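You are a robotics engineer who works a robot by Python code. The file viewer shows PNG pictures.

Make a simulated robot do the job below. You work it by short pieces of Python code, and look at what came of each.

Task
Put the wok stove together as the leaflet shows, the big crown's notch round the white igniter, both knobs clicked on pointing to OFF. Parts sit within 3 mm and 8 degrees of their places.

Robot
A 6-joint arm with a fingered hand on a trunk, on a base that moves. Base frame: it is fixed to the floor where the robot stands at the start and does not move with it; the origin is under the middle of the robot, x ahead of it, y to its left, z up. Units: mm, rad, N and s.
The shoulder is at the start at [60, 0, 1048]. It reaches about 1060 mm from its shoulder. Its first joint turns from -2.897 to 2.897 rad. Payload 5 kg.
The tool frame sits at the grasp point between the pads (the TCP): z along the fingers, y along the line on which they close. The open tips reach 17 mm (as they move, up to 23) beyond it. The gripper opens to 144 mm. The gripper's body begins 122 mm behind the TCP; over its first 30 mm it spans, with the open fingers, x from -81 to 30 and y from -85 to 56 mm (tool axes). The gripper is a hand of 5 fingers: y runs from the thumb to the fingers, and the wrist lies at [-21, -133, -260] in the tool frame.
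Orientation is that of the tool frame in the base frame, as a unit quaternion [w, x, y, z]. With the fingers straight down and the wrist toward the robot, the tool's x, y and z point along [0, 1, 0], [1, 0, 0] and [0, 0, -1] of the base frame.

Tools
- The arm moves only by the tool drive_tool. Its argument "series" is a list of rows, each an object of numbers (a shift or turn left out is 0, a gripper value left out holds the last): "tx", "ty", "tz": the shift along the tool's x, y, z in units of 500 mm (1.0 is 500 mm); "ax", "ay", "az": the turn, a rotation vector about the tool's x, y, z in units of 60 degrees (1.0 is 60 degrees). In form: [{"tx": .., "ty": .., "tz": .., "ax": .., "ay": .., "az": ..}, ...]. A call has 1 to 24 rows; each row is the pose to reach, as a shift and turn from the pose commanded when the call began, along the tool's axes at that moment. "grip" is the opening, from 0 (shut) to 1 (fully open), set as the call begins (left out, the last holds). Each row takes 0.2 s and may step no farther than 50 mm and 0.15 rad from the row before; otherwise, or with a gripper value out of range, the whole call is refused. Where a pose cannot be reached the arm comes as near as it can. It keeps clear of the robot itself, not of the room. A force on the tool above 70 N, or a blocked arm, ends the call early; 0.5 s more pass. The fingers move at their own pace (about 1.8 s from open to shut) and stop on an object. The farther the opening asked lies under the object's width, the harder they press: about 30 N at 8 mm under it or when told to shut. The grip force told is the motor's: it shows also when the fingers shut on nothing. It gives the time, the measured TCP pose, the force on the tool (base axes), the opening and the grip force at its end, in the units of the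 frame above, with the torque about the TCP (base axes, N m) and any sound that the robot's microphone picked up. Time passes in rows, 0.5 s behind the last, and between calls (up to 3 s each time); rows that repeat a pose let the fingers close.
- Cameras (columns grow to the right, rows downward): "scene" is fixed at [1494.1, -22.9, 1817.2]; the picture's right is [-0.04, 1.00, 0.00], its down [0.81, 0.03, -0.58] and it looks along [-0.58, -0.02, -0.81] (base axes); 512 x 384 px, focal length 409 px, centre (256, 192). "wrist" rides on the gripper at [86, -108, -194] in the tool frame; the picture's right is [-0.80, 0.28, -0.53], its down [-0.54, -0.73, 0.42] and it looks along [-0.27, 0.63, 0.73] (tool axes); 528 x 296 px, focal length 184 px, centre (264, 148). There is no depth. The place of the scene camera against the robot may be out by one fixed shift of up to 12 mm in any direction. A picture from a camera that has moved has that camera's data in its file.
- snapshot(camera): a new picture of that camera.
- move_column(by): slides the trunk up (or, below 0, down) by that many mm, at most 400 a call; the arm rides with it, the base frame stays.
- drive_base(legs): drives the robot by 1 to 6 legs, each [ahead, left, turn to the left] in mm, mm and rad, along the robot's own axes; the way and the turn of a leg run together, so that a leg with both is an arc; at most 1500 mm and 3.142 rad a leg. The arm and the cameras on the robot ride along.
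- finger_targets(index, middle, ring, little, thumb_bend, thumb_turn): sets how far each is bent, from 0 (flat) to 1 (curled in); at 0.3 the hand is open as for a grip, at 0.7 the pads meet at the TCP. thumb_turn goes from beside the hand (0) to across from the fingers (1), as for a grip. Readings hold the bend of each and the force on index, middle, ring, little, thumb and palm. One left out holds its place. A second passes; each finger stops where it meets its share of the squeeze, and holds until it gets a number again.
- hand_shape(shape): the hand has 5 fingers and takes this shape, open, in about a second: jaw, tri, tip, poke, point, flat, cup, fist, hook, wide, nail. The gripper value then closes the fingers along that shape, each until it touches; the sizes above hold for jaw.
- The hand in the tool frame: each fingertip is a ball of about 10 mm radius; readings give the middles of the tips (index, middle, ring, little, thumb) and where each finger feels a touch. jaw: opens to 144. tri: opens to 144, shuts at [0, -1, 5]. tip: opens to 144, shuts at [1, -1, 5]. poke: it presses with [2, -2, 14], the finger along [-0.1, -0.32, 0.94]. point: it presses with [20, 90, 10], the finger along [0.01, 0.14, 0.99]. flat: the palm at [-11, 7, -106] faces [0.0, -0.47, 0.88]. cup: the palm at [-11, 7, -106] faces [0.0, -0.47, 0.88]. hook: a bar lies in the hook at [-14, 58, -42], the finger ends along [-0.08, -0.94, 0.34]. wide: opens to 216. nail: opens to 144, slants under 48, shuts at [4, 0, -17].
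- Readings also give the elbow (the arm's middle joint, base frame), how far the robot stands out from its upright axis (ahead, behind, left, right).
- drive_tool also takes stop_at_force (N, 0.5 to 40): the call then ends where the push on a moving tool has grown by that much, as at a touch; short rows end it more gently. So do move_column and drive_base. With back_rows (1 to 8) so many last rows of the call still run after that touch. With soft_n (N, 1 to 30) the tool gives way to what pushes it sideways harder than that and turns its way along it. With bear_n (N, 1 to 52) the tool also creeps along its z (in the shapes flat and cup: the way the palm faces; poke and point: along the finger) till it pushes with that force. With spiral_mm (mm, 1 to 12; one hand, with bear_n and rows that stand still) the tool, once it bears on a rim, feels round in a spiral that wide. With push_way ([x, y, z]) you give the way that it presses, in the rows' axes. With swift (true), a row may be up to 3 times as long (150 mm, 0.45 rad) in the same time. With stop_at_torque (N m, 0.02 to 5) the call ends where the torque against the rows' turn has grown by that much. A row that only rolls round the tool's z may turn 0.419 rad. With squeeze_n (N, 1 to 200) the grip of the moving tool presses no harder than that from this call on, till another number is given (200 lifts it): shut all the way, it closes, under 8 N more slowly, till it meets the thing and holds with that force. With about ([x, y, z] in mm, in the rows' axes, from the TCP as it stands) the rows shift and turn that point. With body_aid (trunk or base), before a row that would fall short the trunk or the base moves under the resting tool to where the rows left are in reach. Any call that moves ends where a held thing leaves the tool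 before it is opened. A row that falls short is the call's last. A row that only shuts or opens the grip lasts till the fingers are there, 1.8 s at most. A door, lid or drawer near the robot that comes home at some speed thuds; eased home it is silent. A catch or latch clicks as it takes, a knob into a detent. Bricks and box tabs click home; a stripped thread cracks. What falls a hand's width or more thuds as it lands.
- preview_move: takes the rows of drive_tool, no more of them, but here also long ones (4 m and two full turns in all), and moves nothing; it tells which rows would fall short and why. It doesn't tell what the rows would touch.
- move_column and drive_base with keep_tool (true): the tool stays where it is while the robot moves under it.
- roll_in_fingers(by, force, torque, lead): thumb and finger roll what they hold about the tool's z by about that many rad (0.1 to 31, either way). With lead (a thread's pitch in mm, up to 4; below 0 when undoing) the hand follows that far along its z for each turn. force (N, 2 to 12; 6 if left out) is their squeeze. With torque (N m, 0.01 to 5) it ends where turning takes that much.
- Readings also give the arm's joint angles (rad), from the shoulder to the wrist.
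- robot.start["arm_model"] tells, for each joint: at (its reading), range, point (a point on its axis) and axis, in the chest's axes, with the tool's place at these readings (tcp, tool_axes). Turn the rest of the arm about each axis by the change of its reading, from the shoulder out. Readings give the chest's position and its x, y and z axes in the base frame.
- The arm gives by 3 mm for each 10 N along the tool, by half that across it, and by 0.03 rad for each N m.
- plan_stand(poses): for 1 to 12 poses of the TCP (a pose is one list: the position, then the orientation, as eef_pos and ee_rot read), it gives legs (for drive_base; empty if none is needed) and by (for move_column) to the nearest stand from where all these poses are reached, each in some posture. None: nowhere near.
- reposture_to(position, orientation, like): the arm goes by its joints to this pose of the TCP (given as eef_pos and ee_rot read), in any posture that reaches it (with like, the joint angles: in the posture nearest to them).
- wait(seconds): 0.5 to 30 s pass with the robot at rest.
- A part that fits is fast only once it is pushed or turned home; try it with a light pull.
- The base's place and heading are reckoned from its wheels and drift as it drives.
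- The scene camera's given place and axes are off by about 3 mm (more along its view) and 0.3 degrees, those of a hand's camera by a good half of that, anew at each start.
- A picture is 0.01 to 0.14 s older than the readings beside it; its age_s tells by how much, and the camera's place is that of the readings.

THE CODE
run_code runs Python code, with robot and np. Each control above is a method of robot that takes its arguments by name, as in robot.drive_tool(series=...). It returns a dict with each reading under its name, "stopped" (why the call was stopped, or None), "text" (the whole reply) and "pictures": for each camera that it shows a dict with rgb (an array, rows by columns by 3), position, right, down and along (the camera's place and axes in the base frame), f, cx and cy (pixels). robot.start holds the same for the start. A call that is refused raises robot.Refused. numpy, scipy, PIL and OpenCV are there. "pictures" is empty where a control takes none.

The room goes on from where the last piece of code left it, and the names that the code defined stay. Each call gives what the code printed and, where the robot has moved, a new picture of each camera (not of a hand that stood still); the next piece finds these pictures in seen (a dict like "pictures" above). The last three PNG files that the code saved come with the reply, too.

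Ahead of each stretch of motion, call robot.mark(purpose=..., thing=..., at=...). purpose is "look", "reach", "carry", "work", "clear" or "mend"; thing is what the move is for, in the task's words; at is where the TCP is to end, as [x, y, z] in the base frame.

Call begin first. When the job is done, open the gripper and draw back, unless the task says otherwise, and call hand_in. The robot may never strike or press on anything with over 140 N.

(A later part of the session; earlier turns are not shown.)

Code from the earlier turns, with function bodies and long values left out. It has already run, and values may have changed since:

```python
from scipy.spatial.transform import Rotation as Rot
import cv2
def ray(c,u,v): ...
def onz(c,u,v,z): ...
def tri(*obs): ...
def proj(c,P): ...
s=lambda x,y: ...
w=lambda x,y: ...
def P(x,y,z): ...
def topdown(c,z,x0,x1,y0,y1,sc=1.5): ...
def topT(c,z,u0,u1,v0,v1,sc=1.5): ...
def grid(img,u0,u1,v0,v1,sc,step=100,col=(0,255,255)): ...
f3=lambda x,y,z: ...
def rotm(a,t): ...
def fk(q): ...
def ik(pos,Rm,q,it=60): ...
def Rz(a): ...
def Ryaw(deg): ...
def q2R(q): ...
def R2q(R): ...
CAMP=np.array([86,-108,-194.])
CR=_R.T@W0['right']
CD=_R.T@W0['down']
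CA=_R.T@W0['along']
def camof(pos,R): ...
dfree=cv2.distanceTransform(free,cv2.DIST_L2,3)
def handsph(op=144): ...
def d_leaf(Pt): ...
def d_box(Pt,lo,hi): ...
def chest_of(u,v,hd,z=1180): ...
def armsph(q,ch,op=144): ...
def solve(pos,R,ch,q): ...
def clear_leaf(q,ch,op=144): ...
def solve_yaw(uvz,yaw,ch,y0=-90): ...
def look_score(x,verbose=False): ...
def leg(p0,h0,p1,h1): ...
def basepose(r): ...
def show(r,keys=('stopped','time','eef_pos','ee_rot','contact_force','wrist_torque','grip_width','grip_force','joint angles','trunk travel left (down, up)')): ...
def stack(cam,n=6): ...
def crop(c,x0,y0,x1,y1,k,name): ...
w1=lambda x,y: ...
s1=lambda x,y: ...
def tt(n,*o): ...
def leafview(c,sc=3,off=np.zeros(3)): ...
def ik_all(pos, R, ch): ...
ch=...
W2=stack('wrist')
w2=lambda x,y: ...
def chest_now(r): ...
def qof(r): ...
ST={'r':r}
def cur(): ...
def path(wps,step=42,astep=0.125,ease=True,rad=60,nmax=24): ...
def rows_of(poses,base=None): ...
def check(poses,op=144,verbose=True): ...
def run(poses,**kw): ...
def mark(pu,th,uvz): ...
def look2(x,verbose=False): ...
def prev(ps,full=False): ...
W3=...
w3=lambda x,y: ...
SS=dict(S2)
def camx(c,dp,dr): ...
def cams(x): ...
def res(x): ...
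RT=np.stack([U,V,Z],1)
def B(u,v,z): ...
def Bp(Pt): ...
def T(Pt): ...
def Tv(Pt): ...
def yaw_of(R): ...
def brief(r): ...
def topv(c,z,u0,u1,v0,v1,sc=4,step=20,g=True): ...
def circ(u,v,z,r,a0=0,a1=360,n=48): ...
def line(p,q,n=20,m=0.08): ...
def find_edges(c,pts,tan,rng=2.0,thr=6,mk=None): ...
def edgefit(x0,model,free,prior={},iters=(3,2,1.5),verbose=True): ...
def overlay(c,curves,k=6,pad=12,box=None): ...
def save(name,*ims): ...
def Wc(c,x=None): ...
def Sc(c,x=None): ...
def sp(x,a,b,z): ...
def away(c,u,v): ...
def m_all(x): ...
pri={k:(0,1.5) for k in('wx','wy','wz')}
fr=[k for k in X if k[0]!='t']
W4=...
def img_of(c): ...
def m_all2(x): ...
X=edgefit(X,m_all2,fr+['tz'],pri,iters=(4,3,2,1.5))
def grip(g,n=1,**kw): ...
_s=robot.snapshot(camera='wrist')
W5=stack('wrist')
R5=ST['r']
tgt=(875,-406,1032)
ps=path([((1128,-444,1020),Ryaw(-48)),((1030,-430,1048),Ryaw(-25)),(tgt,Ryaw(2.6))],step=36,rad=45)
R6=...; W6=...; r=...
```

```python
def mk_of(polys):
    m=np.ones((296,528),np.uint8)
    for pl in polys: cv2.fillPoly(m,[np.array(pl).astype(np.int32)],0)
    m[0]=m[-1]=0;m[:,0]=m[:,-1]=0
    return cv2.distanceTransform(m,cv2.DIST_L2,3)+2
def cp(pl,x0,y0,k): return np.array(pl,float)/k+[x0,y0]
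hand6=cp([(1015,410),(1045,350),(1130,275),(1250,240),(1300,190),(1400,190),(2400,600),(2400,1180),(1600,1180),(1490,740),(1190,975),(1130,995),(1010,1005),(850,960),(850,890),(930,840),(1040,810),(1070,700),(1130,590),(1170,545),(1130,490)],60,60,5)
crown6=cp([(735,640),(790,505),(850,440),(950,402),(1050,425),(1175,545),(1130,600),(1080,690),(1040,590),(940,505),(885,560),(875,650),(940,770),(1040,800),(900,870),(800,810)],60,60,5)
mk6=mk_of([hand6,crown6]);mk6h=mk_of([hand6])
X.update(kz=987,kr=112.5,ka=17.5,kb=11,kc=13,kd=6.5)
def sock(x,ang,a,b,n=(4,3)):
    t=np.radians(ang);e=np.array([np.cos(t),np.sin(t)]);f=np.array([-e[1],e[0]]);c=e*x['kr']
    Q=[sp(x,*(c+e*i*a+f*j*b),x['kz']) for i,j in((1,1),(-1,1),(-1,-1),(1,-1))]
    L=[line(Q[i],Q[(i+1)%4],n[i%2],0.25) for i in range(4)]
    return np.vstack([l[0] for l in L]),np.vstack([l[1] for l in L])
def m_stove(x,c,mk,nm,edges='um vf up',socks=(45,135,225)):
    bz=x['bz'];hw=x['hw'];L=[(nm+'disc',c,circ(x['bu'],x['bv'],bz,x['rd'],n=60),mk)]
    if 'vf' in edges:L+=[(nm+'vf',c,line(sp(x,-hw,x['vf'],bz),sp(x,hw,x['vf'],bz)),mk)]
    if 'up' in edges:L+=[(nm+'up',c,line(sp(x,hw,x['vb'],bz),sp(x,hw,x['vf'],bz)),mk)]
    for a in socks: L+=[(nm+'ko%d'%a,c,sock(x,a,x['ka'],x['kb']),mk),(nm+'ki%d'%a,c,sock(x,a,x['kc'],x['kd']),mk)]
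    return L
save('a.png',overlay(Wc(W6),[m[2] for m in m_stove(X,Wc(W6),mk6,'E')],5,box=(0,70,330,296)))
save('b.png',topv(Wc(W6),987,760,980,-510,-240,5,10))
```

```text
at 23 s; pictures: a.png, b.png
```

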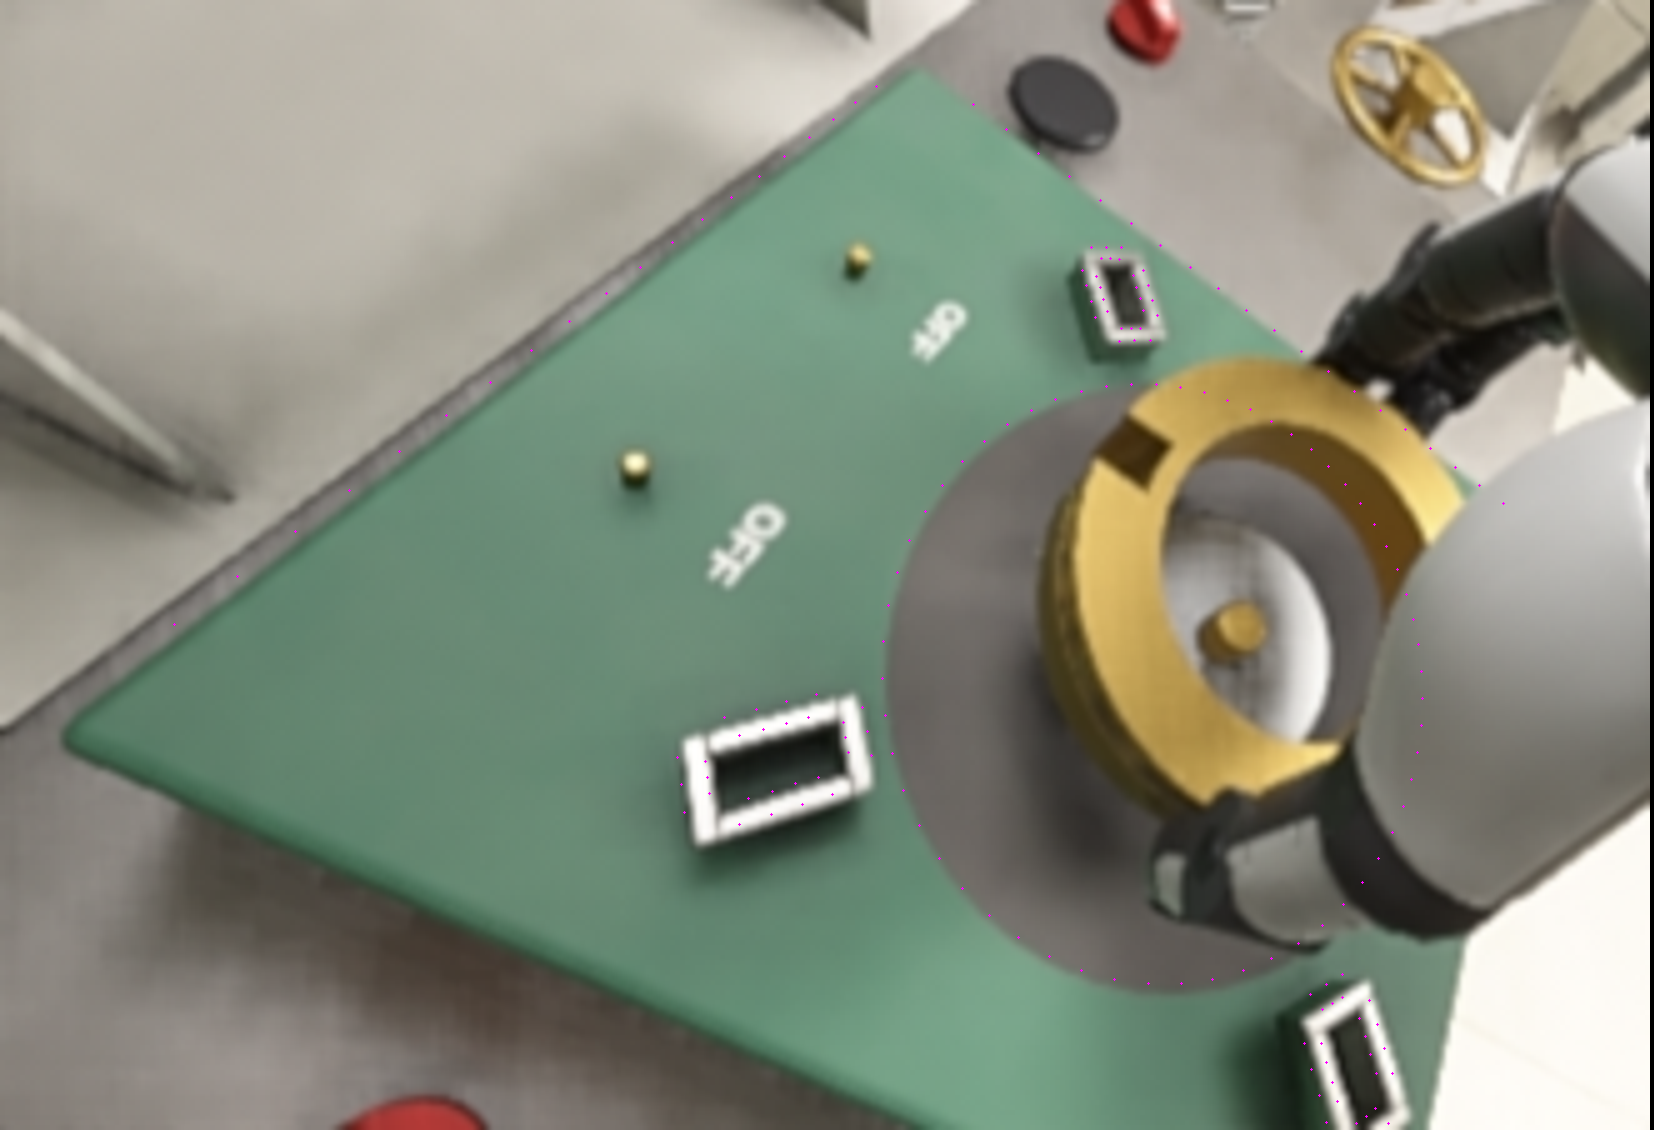

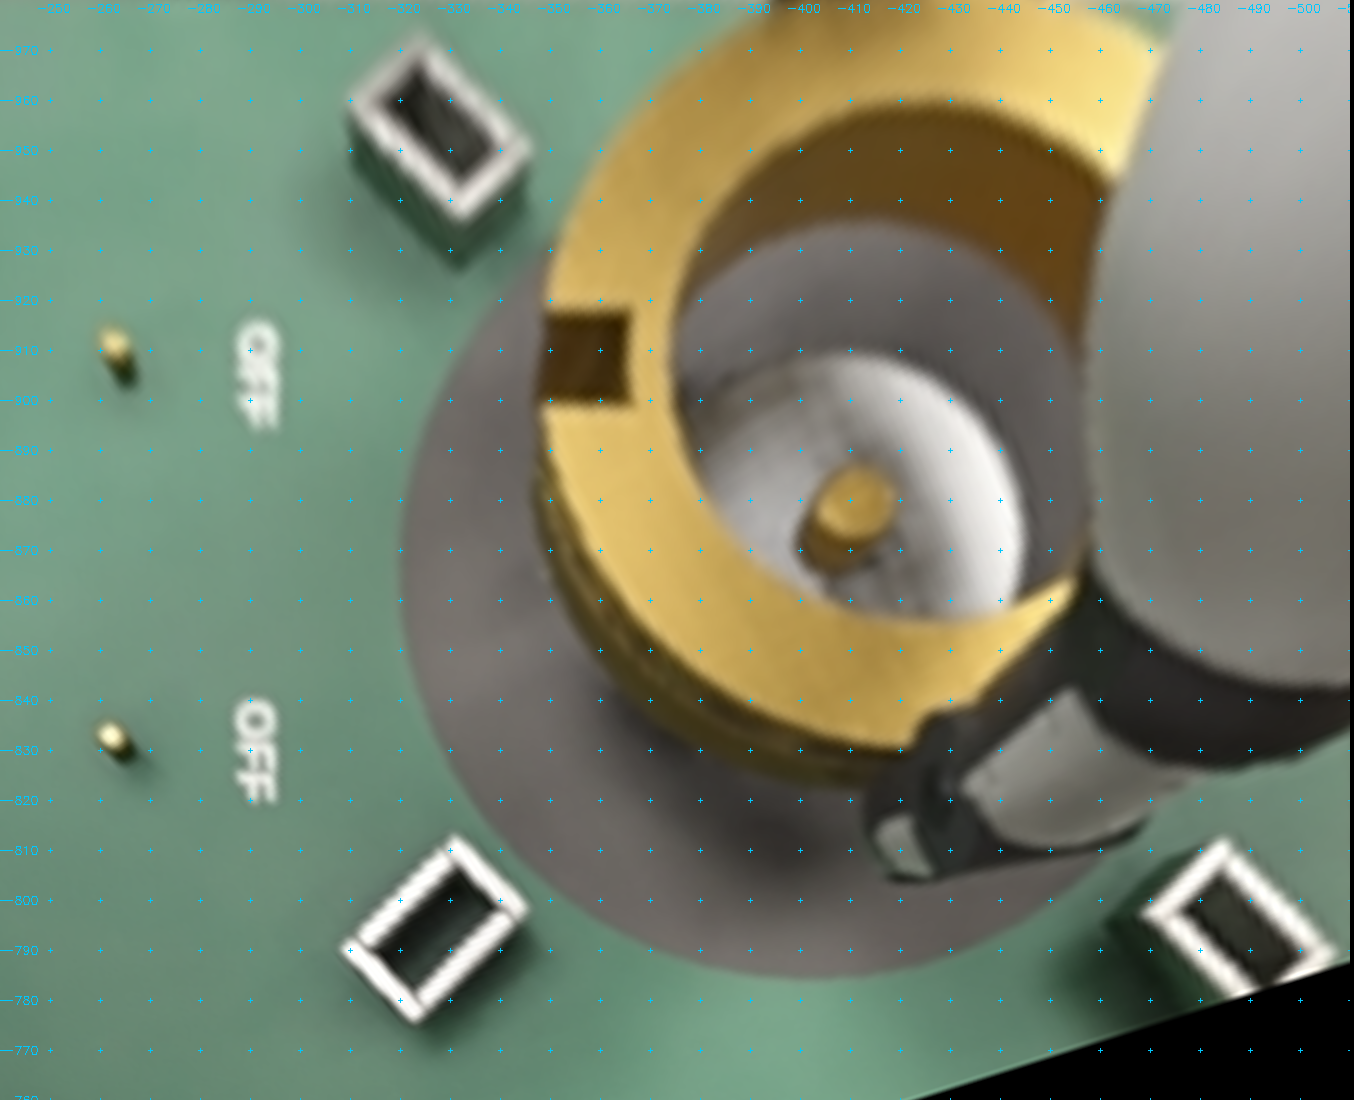

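```python
def toolpose(c):
    """tool pose implied by a wrist picture's nominal camera pose"""
    Rc=np.stack([c['right'],c['down'],c['along']],1);Rt=Rc@np.stack([CR,CD,CA],1).T
    u_,_,vt=np.linalg.svd(Rt);Rt=u_@vt
    return np.array(c['position'])-Rt@CAMP,Rt
CAMP=np.array([86.4,-107.8,-194.0])
print(T(toolpose(W6)[0]),T(R6['eef_pos']),T(toolpose(W5)[0]),T(R5['eef_pos']),T(toolpose(W4)[0]))
def held(c,x,pre,r,dz=0,a0=0,a1=360,n=48):
    """circle held in the hand: centre (tool frame) pre+'x','y','z', tilts pre+'a','b' ; angles in table frame"""
    p_,Rt=toolpose(c);cen=T(p_+Rt@np.array([x[pre+'x'],x[pre+'y'],x[pre+'z']]))
    Rl=RT.T@Rt@Rot.from_rotvec(np.radians([x[pre+'a'],x[pre+'b'],0])).as_matrix()@Ryaw(yaw_of(Rt)).T@RT
    P_,t=circ(0,0,dz,r,a0,a1,n);return P_@Rl.T+cen,t@Rl.T
X.update(ka=16,kb=10.5,kc=12,kd=6.5,kz=985,hx=0,hy=2.4,hz_=0,Hx=0,Hy=2.4,Hz=-8,Ha=0,Hb=0,jr=7.5,jz=995)
def m_all3(x):
    L=[m for m in m_all2(x) if m[0] not in('Sum','Aum','Cup','Dup','Dvb','Aup','Avb','Cvf','Sup','Svb','Svf')]
    S=Sc(SS,x);E=Wc(W6,x);A=Wc(W2,x)
    L+=m_stove(x,E,mk6,'E',edges='')
    L+=[('Sk%d'%a,S,sock(x,a,x['kc'],x['kd'],(3,2)),None) for a in(45,135,225,315)]
    L+=[('Ehub',E,circ(x['bu'],x['bv'],x['hz'],x['hr'],-100,0,16),None),('Ejet',E,circ(x['bu'],x['bv'],x['jz'],x['jr'],-130,50,10),None)]
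    L+=[('Eho',E,held(W6,x,'H',x['cro'],0,105,435,50),mk6h),('Ehi',E,held(W6,x,'H',x['cri'],0),mk6h),('Ehb',E,held(W6,x,'H',x['cri'],x['tz']-x['cz'],-70,15,14),mk6h)]
    a=away(E,x['pu'],x['pv']);L+=[('Ecap',E,circ(x['pu'],x['pv'],x['pz'],x['pr'],a-95,a+95,14),None)]
    return L
fr3=[k for k in fr if k not in('hw','vb','vf')]+['tz','kz','kr','ka','kb','kc','kd','Hx','Hy','Hz','Ha','Hb','jr','jz']
pri3=dict(pri);pri3.update(Hy=(2.6,0.5),Hx=(0,1.5))
X=edgefit(X,m_all3,fr3,pri3,iters=(2,1.5,1.2))
save('a.png',overlay(Wc(W6),[m[2] for m in m_all3(X) if m[0][0]=='E'],7,box=(110,70,330,296)))
p_,Rt=toolpose(W6);print('crown centre',T(p_+Rt@np.array([X['Hx'],X['Hy'],X['Hz']])))
```

```text
[ 876.076 -406.856 1034.179] [ 875.586 -408.072 1033.9  ] [1128.976 -445.056  920.705] [1129.191 -444.507  919.6  ] [1130.183 -449.209  988.744]
wx=-2.79(0.63)  wy=0.17(0.64)  wz=-1.28(1.02)  wa=0.21(0.04)  wb=0.06(0.03)  wc=-0.04(0.02)  sx=5.34(2.12)  sy=16.07(2.39)  sz=-2.65(2.31)  sa=-0.28(0.14)  sb=0.13(0.15)  sc=1.11(0.07)  bu=875.60(0.18)  bv=-406.22(0.20)  bz=971.85(1.18)  bth=-0.12(0.05)  rd=87.66(0.09)  hz=982.71(1.23)  hr=38.36(0.17)  cu=1131.87(0.21)  cv=-444.75(0.20)  cz=929.54(1.12)  cro=60.14(0.10)  cri=40.36(0.08)  ru=644.64(0.40)  rv=-427.73(0.48)  rz=912.74(1.43)  rro=62.83(0.29)  rri=32.99(0.33)  pu=1088.81(0.30)  pv=-255.83(0.29)  pz=914.14(1.23)  pr=25.45(0.22)  tz=902.89(1.15)  kz=988.30(1.22)  kr=112.65(0.14)  ka=16.09(0.11)  kb=9.92(0.12)  kc=12.74(0.12)  kd=6.57(0.10)  Hx=3.80(0.38)  Hy=5.06(0.83)  Hz=-3.27(2.00)  Ha=2.01(0.70)  Hb=-0.95(0.58)  jr=6.09(0.34)  jz=999.23(1.46)
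Sdisc:45 -0.02/0.15  Shub:20 0.08/0.10  Adisc:46 0.02/0.13  Ahub:30 -0.06/0.16  Cdisc:16 0.03/0.15  Scro:36 0.08/0.14  Scri:30 -0.10/0.14  Acro:35 -0.15/0.24  Acri:30 0.18/0.17  Ccro:35 -0.23/0.16  Ccri:30 0.26/0.18  Srro:24 -0.01/0.11  Srri:14 -0.07/0.25  Arro:24 0.01/0.12  Arri:14 0.13/0.34  Scap:14 -0.01/0.11  Ccap:14 0.04/0.13  Dcro:29 0.09/0.15  Dcri:37 -0.05/0.20  Acb:12 -0.25/0.12  Dcb:14 -0.07/0.15  Scb:10 -0.13/0.09  Ccb:10 0.06/0.11  Edisc:29 -0.01/0.15  Eko45:9 0.08/0.62  Eki45:12 -0.10/0.54  Eko135:14 -0.12/0.17  Eki135:14 0.03/0.15  Eko225:10 0.85/0.83  Eki225:6 -0.13/0.32  Sk45:8 0.05/0.20  Sk135:9 -0.06/0.55  Sk225:9 -0.54/0.63  Sk315:7 -0.16/0.62  Ehub:16 -0.02/0.11  Ejet:9 -0.00/0.19  Eho:8 0.01/0.10  Ehi:17 0.07/0.25  Ehb:8 -0.10/0.16  Ecap:14 -0.03/0.12
crown centre [ 880.94  -402.819 1037.463]
at 23 s; pictures: a.png
```

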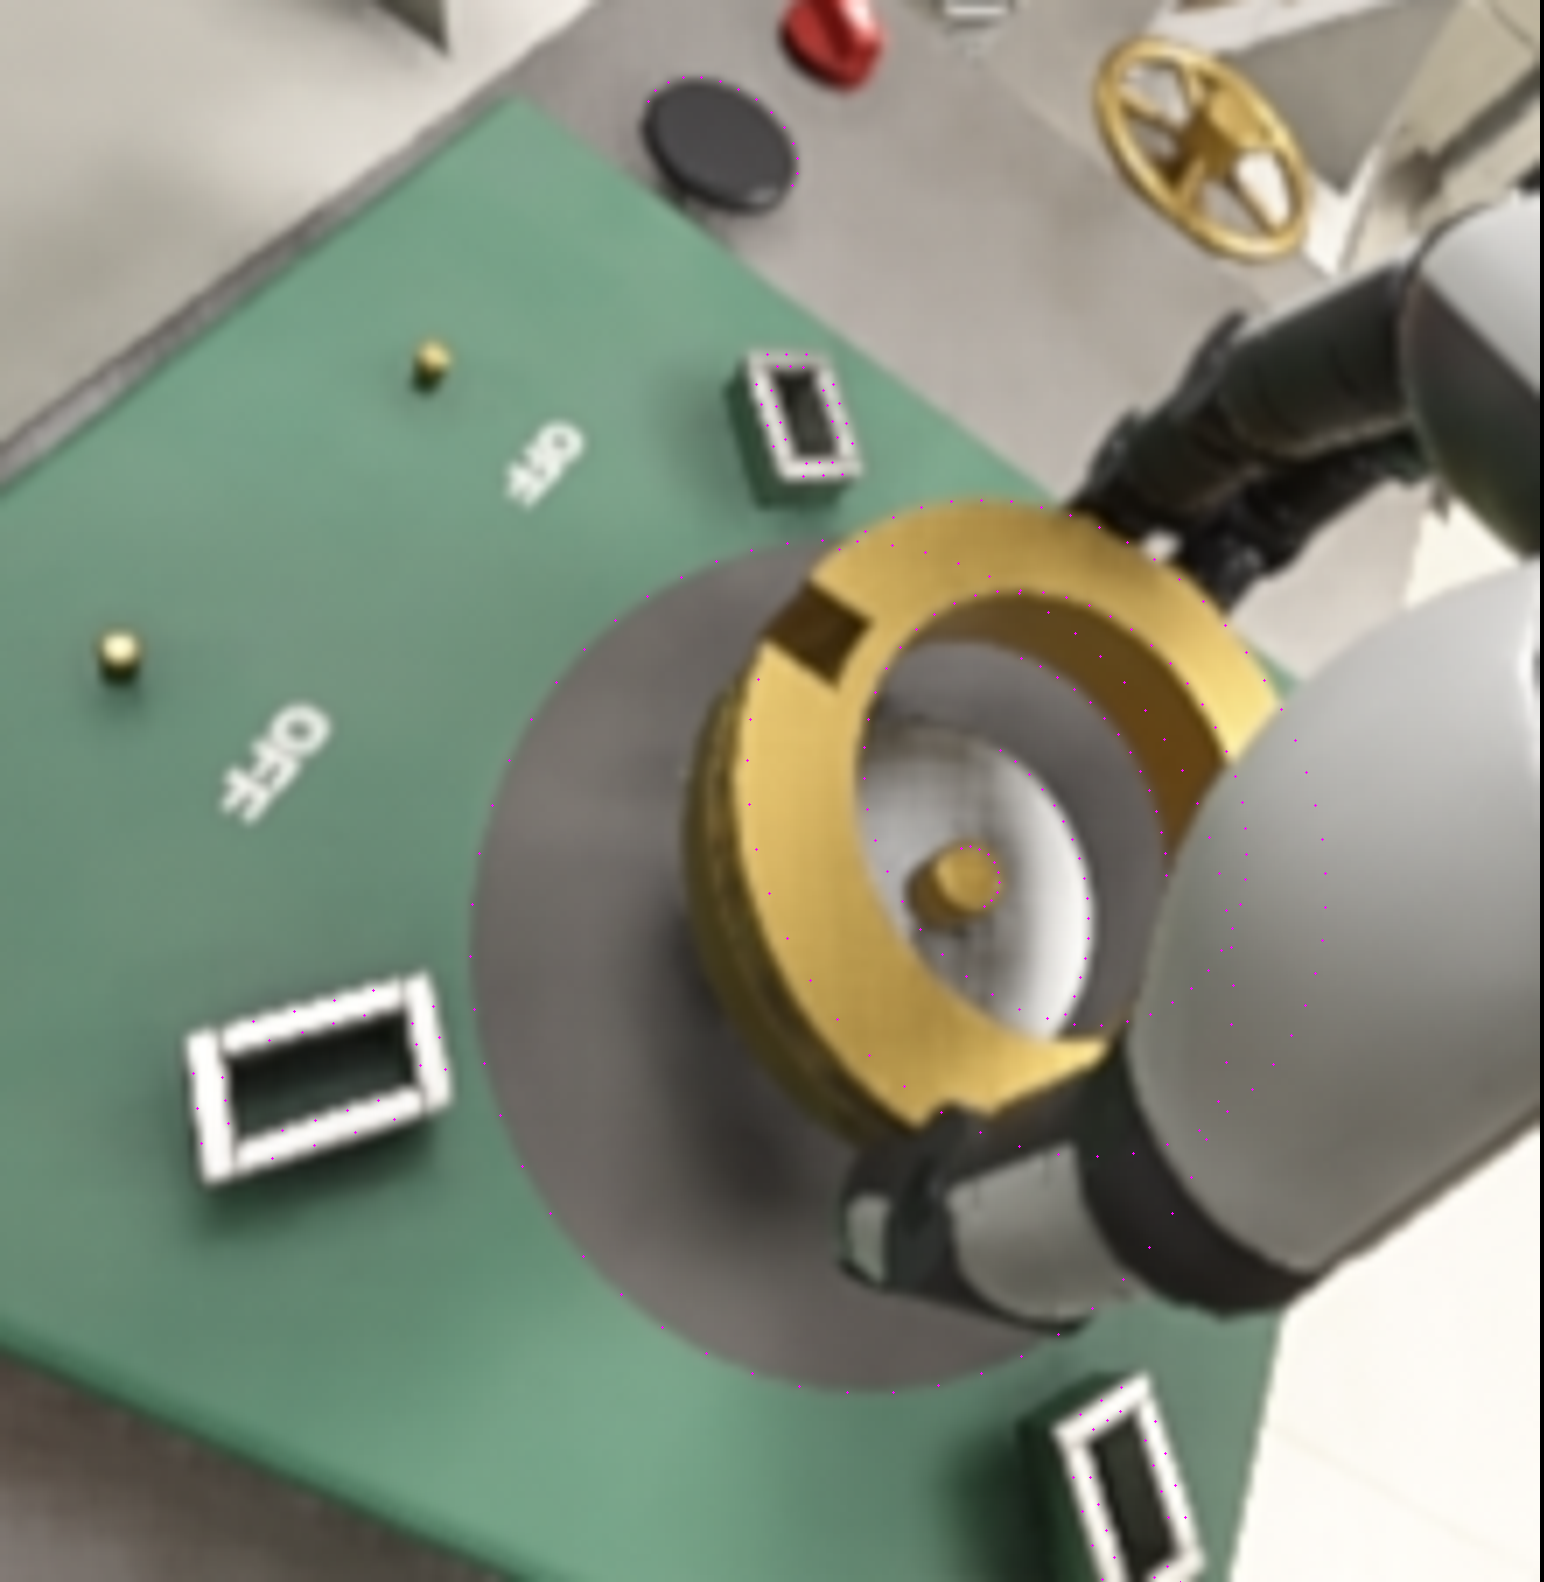

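```python
print(R6['pictures']['wrist']['position'],W6['position'],seen['wrist']['position'],R6['time'])
print(T(toolpose(R6['pictures']['wrist'])[0]),T(R6['eef_pos']))
s_=robot.snapshot(camera='wrist');print(s_['text'],s_['pictures']['wrist']['position'])
q_=qof(R6);ch=chest_now(R6);p_,R_,_,_=fk(q_);print('fk',T(ch[0]+ch[1]@p_))
def m_held(x):
    E=Wc(W6,x)
    return [('Eho',E,held(W6,x,'H',x['cro'],0,105,435,50),mk6h),('Ehi',E,held(W6,x,'H',x['cri'],0),mk6h),('Ehb',E,held(W6,x,'H',x['cri'],x['tz']-x['cz'],-70,15,14),mk6h)]
X.update(Hx=1,Hy=2,Hz=-9,Ha=0,Hb=0)
X=edgefit(X,m_held,['Hx','Hy','Hz'],{},iters=(5,4,3,2))
X=edgefit(X,m_held,['Hx','Hy','Hz','Ha','Hb'],{},iters=(2,1.5))
save('a.png',overlay(Wc(W6),[m[2] for m in m_held(X)],9))
```

```text
Traceback (most recent call last):
  File "code27", line 2, in <module>
    print(R6['pictures']['wrist']['position'],W6['position'],seen['wrist']['position'],R6['time'])
          ~~~~~~~~~~~~~~^^^^^^^^^
KeyError: 'wrist'
at 23 s; pictures: none, as the robot has not moved
```

```python
print(W6['position'],seen['wrist']['position'],R6['time'])
s_=robot.snapshot(camera='wrist');print(s_['text'],s_['pictures']['wrist']['position'])
q_=qof(R6);ch=chest_now(R6);p_,R_,_,_=fk(q_);print('fk',T(ch[0]+ch[1]@p_),T(R6['eef_pos']))
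print(open('now.json').read()[:1500])
def m_held(x):
    E=Wc(W6,x)
    return [('Eho',E,held(W6,x,'H',x['cro'],0,105,435,50),mk6h),('Ehi',E,held(W6,x,'H',x['cri'],0),mk6h),('Ehb',E,held(W6,x,'H',x['cri'],x['tz']-x['cz'],-70,15,14),mk6h)]
X.update(Hx=1,Hy=2,Hz=-9,Ha=0,Hb=0)
X=edgefit(X,m_held,['Hx','Hy','Hz'],{},iters=(5,4,3,2))
X=edgefit(X,m_held,['Hx','Hy','Hz','Ha','Hb'],{},iters=(2,1.5))
save('a.png',overlay(Wc(W6),[m[2] for m in m_held(X)],9))
```

```text
[ 834.     2.  1227.6] [ 834.     2.  1227.6] 23.3
taken [ 834.     2.  1227.6]
fk [ 875.908 -406.255 1032.562] [ 875.586 -408.072 1033.9  ]
{"scene": "pics/100_scene", "wrist": "pics/100_wrist"}
Hx=5.00(0.11)  Hy=1.47(0.21)  Hz=-6.03(0.35)
Eho:18 0.17/0.14  Ehi:33 -0.15/0.20  Ehb:12 -0.06/0.06
Hx=4.85(0.17)  Hy=1.81(0.36)  Hz=-5.42(0.67)  Ha=-0.26(0.32)  Hb=-0.24(0.28)
Eho:18 0.15/0.13  Ehi:33 -0.15/0.19  Ehb:12 0.01/0.07
at 23 s; pictures: a.png
```

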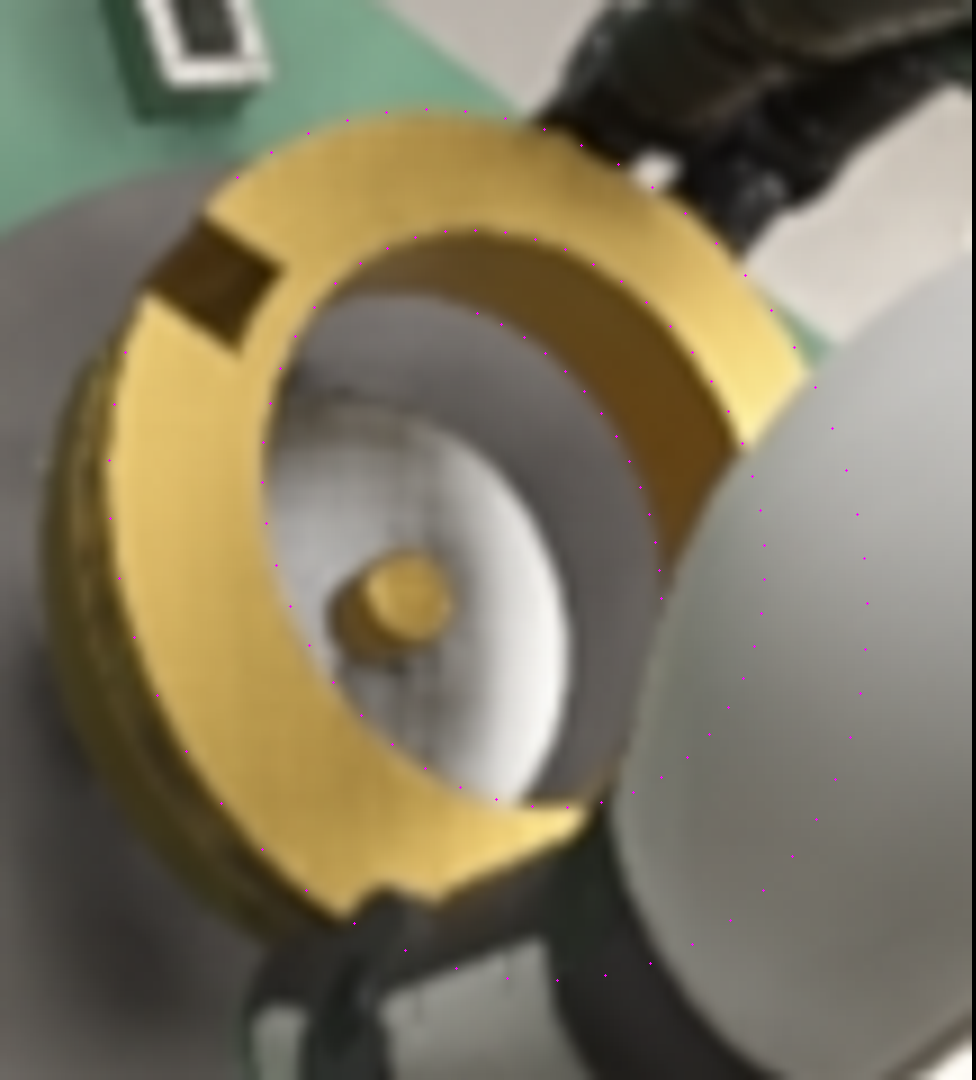

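```python
LOG=[]
def est_pose(r):
    c=robot.snapshot(camera='wrist')['pictures']['wrist'];pc,Rc=toolpose(c)
    pr=np.array(r['eef_pos'],float);Rr=q2R(r['ee_rot'])
    return pc,Rc,pr,Rr
def resync():
    pc,Rc,pr,Rr=est_pose(ST['r']);ST['cmd']=((2*pc+pr)/3,Rc)
def cur(): return ST['cmd']
ST['cmd']=toolpose(W6)
def run(poses,**kw):
    i=0
    while i<len(poses):
        n=len(poses)-i
        if n>24: n=int(np.ceil(n/np.ceil(n/24)))
        r=robot.drive_tool(series=rows_of(poses[i:i+n]),**kw);ST['r']=r;i+=n;ST['cmd']=poses[i-1]
        if r['stopped']:break
    brief(r)
    pc,Rc,pr,Rr=est_pose(r);p0,R0=cur()
    print('  cmd',T(p0).round(1),'cam-cmd',Tv(pc-p0).round(1),np.degrees(Tv(Rot.from_matrix(Rc@R0.T).as_rotvec())).round(2),'read-cmd',Tv(pr-p0).round(1))
    if r['stopped'] or kw.get('bear_n') or kw.get('soft_n'): resync()
    return r
def here(): return T(cur()[0])
def lin(dlist,Rs=None):
    p0,R0=cur();return [(p0+RT@np.array(d,float),R0 if Rs is None else Rs[i]) for i,d in enumerate(dlist)]
p_,Rt=toolpose(W6);cc=T(p_+Rt@np.array([4.9,1.6,-5.8]));d=np.array([X['bu'],X['bv']])-cc[:2];print(cc,d)
dl=[(d[0]*.6,d[1]*.6,-4),(d[0],d[1],-9)]+[(d[0],d[1],-z) for z in np.arange(14,36,5)]+[(d[0],d[1],-z) for z in np.arange(37,48,2.5)]
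mark('carry','big crown',here()+[d[0],d[1],-41.5])
r=run(lin(dl),stop_at_force=8);print(r['fingertips'],r['finger forces'])
W7=stack('wrist');crop(W7,110,80,340,296,6,'a.png')
```

```text
[ 877.42  -401.874 1039.974] [-1.822 -4.345]
t 26.4 stop stopped in row 12: the force on the tool changed by as much as was asked; the commanded pose now lies on the row's line, as far along as the tool got uvz [ 874.8 -410.9  991.1] yaw 2.8 z [ 0.004 -0.002 -1.   ] F(uvz) [ 0.6  0.4 -1.9] M [-0.01  0.04  0.  ] w 110.8 gf 30.4 trunk [-585.0, 5.0]
   ['touch: [[10.9, 61.7, 6.7], [-11.2, 59.3, 6.2], -, -, [-1.3, -57.4, 4.3]]', "stopped in row 12: the force on the tool changed by as much as was asked; the commanded pose now lies on the row's line, as far along as the tool got"]
  cmd [ 874.3 -411.2  987.2] cam-cmd [-1.2 -0.3  4.4] [ 0.08 -0.01  0.  ] read-cmd [0.6 0.3 3.9]
[[12.9, 67.7, 5.9], [-13.5, 66.9, 6.4], [-36.5, -6.2, -92.8], [-52.2, -8.2, -100.7], [0.3, -65.2, 4.5]] [14.8, 14.3, 0.0, 0.0, 28.5, 0.1]
at 26 s; pictures: scene, wrist, a.png
```

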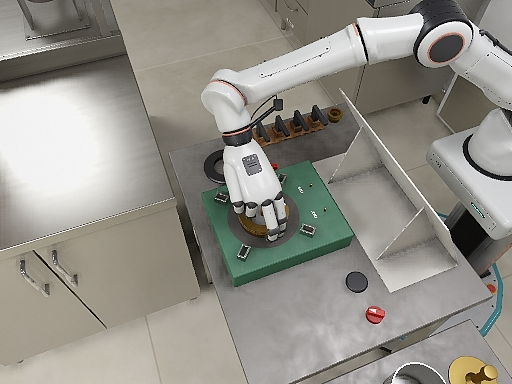

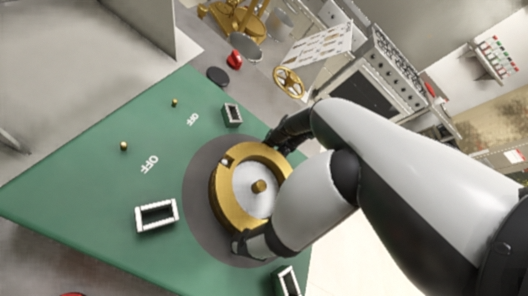

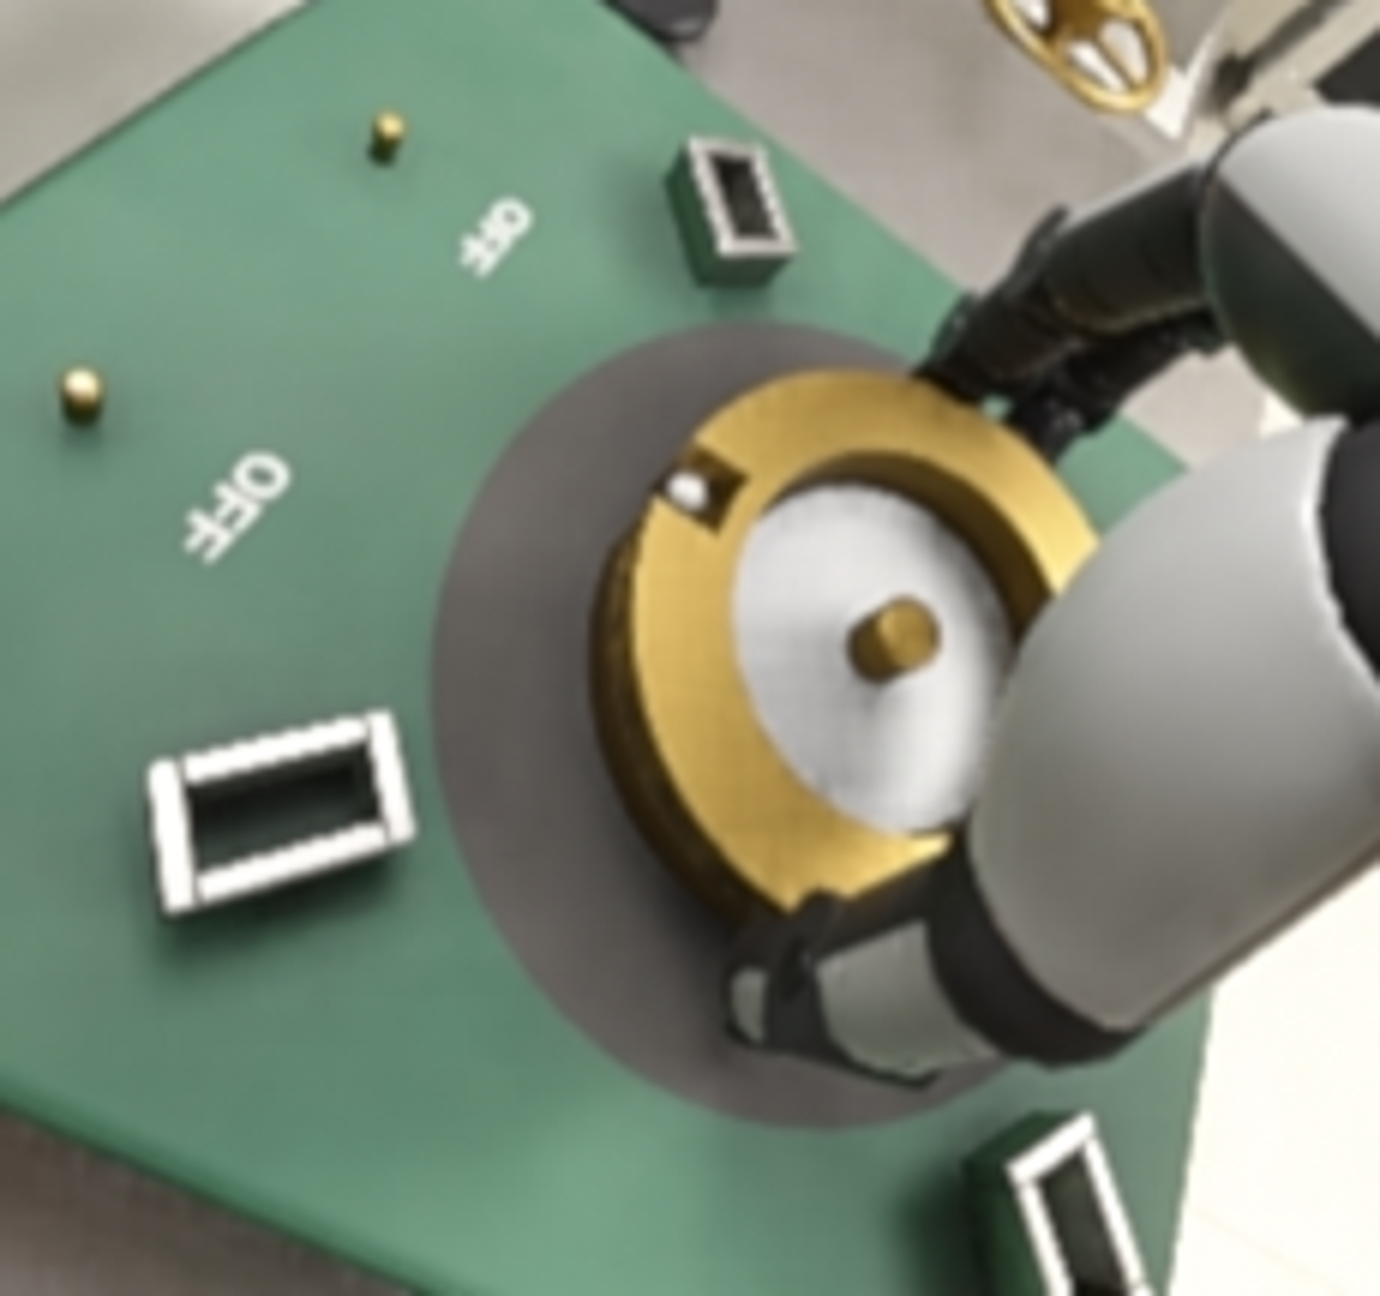

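```python
def hold(n): return [cur()]*n
h=here()
ps=hold(2)+path([((h[0],h[1],1040),cur()[1]),((715,-425,1042),Ryaw(-38)),((644.5,-428,972),Ryaw(-50))],rad=35);check(ps)
if prev(ps):
    mark('clear','big crown',(h[0],h[1],1030))
    r=run(ps,grip=1.0)
    W8=stack('wrist');S8=stack('scene',6)
    crop(W8,0,0,400,296,4,'a.png');crop(S8,180,120,380,300,7,'b.png')
```

```text
rows 12 leaf clear 117 max dq 0.09 err 0.0 min q6 1.27 q end [ 0.622  0.892  1.107  0.369  1.271 -1.998]
every row is in reach
t 34.2 stop None uvz [ 643.2 -428.7  972. ] yaw -50.1 z [-0.002  0.002 -1.   ] F(uvz) [-1.1  0.3 -0.8] M [-0.02 -0.    0.  ] w 137.7 gf 0.1 trunk [-585.0, 5.0]
  cmd [ 644.5 -428.   972. ] cam-cmd [-1.3 -0.  -0.7] [-0.15  0.1  -0.14] read-cmd [-1.3 -0.7  0. ]
at 35 s; pictures: scene, wrist, a.png, b.png
```

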